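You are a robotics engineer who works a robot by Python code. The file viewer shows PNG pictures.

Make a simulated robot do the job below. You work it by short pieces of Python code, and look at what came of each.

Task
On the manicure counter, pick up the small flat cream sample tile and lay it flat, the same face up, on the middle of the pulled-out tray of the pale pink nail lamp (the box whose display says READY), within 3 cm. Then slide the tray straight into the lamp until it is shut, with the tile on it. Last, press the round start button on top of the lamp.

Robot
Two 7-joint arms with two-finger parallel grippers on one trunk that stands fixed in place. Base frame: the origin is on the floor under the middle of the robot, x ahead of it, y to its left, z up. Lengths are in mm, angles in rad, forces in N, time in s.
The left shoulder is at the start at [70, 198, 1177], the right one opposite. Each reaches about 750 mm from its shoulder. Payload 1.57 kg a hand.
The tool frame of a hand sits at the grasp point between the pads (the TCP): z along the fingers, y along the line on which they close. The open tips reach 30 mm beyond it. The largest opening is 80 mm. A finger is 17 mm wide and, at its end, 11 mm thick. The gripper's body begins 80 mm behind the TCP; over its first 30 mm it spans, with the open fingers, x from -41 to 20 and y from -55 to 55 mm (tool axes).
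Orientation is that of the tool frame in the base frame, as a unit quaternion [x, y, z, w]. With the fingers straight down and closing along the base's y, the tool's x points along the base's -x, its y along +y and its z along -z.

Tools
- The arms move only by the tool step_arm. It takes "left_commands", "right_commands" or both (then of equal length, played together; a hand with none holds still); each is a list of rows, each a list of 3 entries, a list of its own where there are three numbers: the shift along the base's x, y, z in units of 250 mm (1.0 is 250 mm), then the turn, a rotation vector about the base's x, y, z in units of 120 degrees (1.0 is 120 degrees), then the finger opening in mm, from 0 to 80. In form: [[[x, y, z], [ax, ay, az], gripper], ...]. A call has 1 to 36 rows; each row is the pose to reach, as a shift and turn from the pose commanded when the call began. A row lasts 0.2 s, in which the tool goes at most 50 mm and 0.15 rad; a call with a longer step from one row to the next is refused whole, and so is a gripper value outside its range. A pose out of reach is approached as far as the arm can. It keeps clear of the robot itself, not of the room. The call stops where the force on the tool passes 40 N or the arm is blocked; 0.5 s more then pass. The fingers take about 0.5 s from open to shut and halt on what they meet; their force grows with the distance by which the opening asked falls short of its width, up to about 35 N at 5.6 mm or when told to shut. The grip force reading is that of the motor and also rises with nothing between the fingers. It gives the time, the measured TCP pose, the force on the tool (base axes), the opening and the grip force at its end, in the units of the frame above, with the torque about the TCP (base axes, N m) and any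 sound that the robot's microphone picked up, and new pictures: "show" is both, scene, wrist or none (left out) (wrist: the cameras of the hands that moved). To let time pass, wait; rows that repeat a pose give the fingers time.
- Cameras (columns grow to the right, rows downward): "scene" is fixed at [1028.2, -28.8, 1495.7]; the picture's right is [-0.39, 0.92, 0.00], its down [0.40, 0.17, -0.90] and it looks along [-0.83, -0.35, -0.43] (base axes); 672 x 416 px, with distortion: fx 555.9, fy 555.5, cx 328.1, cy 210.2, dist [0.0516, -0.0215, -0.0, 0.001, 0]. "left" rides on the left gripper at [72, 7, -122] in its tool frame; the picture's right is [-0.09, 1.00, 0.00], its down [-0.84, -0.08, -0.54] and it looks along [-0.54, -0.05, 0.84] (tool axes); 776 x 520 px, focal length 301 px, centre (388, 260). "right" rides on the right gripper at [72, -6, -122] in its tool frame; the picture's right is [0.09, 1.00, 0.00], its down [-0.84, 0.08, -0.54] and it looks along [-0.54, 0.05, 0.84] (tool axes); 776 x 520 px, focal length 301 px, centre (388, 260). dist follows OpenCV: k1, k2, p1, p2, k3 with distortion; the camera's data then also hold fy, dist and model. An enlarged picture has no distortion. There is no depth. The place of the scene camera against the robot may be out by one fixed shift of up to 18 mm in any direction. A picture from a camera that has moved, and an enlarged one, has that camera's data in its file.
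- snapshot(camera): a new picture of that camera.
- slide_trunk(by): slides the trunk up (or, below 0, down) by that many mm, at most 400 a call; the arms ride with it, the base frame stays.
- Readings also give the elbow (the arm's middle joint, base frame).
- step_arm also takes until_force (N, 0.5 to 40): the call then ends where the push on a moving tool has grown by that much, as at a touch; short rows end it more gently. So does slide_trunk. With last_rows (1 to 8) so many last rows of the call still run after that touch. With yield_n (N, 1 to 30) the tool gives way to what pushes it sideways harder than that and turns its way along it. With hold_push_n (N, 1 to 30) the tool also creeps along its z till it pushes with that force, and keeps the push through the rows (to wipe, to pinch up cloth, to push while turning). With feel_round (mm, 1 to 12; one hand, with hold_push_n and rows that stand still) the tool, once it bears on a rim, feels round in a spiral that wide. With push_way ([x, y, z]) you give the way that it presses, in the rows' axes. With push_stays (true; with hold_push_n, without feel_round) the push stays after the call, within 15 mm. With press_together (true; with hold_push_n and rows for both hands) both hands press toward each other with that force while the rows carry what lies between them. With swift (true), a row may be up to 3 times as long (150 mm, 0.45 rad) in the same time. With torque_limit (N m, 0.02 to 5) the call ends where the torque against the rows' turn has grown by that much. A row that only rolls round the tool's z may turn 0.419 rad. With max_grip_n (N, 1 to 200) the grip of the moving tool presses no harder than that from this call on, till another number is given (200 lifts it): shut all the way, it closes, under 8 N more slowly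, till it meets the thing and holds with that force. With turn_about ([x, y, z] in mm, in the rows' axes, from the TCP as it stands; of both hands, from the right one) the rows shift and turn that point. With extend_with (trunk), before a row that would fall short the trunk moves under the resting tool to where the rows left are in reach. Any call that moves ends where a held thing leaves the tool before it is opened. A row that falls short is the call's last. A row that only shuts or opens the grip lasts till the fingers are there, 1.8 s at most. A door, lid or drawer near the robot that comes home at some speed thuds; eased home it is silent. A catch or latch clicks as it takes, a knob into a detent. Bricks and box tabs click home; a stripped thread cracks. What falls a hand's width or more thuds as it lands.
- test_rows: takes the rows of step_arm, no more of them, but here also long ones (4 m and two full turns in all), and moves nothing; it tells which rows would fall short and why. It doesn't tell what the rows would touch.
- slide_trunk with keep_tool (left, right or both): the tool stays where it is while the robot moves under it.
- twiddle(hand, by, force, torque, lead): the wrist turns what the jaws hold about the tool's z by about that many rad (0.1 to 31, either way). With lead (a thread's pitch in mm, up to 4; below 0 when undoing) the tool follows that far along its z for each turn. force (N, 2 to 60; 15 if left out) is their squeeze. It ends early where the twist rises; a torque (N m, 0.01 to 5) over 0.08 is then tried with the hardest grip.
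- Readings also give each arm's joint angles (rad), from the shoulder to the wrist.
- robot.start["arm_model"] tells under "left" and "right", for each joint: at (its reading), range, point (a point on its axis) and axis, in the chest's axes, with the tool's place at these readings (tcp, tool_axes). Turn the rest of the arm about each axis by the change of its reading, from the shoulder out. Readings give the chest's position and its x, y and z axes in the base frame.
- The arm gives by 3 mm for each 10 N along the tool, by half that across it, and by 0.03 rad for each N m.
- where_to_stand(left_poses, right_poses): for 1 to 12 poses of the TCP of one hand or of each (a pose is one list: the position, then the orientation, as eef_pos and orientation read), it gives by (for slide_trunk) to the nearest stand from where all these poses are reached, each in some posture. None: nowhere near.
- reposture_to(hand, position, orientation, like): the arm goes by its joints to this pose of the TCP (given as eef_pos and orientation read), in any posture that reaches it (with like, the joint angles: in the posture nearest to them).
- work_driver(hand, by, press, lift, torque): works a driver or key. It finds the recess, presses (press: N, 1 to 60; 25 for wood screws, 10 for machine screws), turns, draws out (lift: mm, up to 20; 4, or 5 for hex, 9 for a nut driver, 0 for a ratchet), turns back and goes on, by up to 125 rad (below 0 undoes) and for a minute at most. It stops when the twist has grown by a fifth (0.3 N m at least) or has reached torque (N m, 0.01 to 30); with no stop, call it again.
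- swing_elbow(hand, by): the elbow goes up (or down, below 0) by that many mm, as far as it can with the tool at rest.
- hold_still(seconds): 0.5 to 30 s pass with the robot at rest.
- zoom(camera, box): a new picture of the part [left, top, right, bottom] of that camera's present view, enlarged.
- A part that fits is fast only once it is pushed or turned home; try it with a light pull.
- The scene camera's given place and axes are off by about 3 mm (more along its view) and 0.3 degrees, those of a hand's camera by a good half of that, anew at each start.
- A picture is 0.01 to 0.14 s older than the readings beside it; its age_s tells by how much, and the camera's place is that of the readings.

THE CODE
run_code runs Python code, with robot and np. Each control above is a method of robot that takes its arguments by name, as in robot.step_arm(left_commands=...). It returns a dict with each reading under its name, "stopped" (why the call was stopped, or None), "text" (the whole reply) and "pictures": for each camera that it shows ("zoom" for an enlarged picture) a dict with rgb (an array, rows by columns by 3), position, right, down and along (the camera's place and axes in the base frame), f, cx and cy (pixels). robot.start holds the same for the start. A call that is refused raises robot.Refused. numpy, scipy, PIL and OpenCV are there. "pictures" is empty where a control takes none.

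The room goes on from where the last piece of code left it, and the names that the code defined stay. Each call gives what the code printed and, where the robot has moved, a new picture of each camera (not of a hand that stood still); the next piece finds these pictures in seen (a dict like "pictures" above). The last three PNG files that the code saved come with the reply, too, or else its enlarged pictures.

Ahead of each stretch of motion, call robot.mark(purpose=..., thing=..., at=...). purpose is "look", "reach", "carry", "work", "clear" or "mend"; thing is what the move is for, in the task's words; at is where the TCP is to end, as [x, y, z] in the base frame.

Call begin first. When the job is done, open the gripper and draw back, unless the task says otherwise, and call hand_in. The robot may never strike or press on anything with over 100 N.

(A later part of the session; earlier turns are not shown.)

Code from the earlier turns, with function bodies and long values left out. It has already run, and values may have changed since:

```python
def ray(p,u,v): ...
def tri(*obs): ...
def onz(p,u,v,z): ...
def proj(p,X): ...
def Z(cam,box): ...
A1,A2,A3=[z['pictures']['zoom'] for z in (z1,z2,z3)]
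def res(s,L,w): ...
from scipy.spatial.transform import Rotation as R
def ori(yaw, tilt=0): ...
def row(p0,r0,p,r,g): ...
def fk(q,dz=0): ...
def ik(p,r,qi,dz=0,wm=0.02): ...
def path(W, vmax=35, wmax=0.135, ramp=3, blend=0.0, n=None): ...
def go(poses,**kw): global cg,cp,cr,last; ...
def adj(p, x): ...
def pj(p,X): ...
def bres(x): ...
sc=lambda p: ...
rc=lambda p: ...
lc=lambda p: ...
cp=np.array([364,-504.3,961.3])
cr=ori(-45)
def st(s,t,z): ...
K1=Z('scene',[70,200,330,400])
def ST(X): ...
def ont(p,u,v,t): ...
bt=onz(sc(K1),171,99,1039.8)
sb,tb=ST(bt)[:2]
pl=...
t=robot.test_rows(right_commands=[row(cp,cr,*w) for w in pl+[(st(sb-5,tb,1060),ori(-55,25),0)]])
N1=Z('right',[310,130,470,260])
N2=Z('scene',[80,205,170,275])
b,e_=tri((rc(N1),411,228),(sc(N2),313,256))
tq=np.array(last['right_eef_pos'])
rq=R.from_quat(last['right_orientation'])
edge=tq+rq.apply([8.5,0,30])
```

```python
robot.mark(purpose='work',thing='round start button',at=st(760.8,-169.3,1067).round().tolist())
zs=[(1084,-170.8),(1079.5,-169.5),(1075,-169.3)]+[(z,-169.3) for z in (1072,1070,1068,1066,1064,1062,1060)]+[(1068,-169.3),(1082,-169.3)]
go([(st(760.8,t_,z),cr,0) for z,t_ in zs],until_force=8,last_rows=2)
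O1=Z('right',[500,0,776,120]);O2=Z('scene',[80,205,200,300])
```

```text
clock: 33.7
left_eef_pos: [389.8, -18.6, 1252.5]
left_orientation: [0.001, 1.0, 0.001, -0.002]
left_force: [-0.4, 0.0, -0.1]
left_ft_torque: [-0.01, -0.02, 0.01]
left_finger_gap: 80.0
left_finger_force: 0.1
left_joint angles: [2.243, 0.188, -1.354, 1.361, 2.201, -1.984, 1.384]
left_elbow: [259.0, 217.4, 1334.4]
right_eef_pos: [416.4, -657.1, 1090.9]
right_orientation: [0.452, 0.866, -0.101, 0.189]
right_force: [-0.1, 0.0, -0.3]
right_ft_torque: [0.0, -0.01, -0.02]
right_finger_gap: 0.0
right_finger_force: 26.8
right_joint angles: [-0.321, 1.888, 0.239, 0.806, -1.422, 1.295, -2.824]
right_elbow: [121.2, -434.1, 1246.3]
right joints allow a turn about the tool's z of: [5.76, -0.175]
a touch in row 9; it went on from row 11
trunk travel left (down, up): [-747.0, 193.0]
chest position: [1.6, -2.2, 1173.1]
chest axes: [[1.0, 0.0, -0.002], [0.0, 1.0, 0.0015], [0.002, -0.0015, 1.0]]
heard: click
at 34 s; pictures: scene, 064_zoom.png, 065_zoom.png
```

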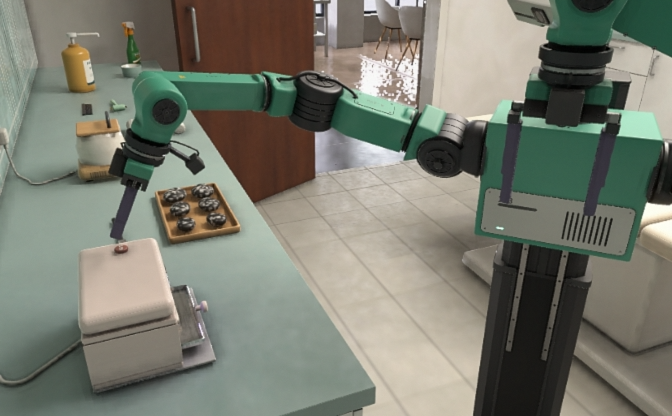

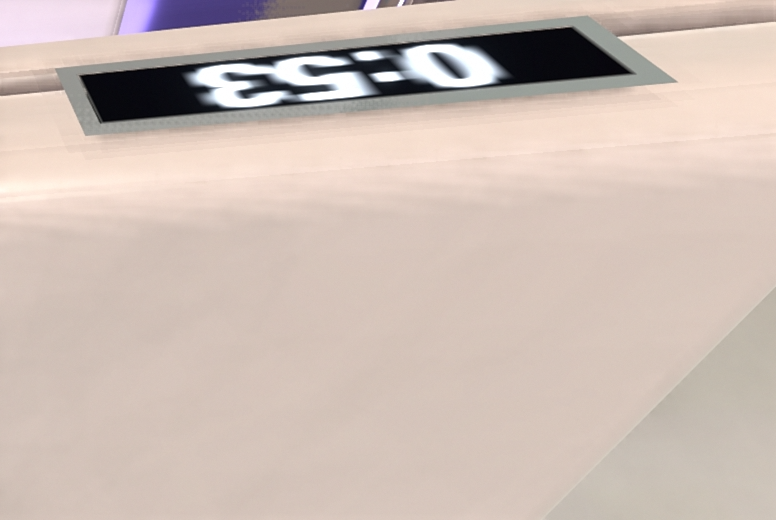

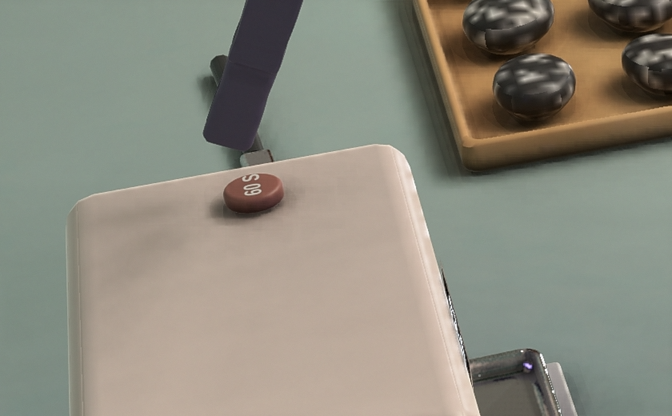

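```python
cp=np.array(last['right_eef_pos']);cr=ori(-55,25);cg=0
robot.mark(purpose='clear',thing='nail lamp',at=st(580,-110,1115).round().tolist())
go(path([(st(735,-162,1118),ori(-55,25),20),(st(580,-110,1115),ori(-52,25),80)],vmax=34,blend=1.0,ramp=2))
Q0=seen['right'];Q1=Z('right',[250,60,600,300]);Q2=Z('scene',[70,200,330,400])
```

```text
clock: 35.5
left_eef_pos: [389.8, -18.6, 1252.4]
left_orientation: [0.001, 1.0, 0.001, -0.002]
left_force: [0.4, -0.5, 0.5]
left_ft_torque: [-0.04, -0.05, 0.03]
left_finger_gap: 80.0
left_finger_force: 0.0
left_joint angles: [2.239, 0.185, -1.356, 1.36, 2.199, -1.983, 1.384]
left_elbow: [262.8, 216.7, 1336.6]
right_eef_pos: [331.7, -487.0, 1117.7]
right_orientation: [0.43, 0.876, -0.096, 0.194]
right_force: [0.1, -0.3, 0.7]
right_ft_torque: [0.0, -0.02, 0.0]
right_finger_gap: 80.0
right_finger_force: 0.0
right_joint angles: [0.887, 2.126, -0.67, 1.845, -1.48, 1.445, -2.321]
right_elbow: [-5.6, -418.7, 1265.7]
right joints allow a turn about the tool's z of: [5.411, -0.524]
trunk travel left (down, up): [-747.0, 193.0]
chest position: [1.6, -0.7, 1173.3]
chest axes: [[1.0, 0.0, -0.0014], [0.0, 1.0, 0.001], [0.0014, -0.001, 1.0]]
at 36 s; pictures: scene, right, 068_zoom.png, 069_zoom.png
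```

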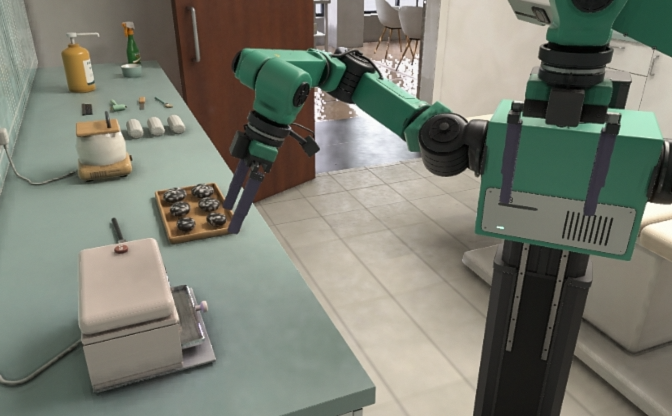

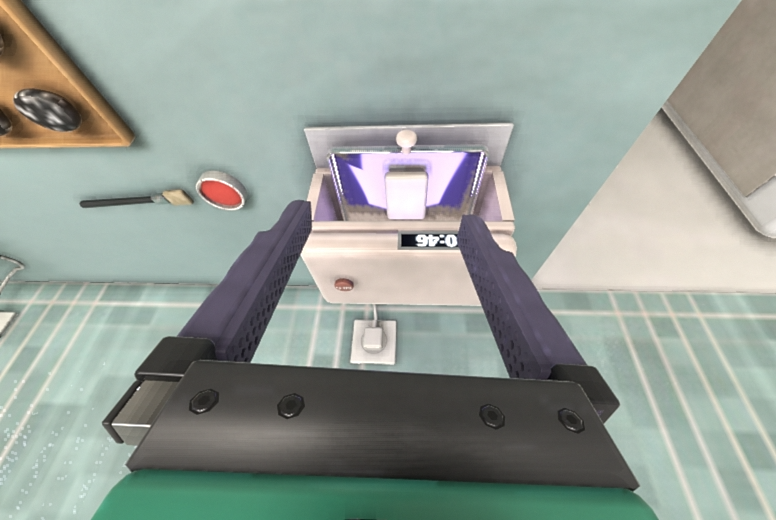

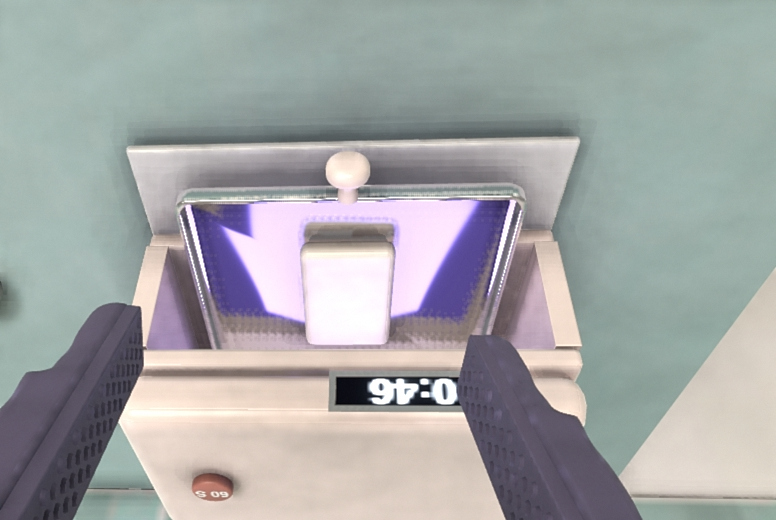

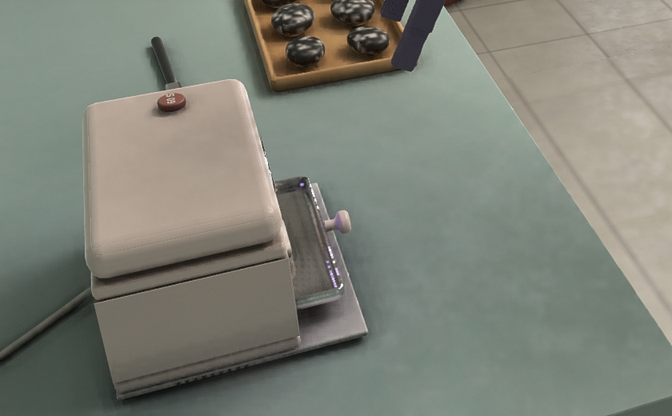

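Request:
hand_in()

```text
Handed in.
```

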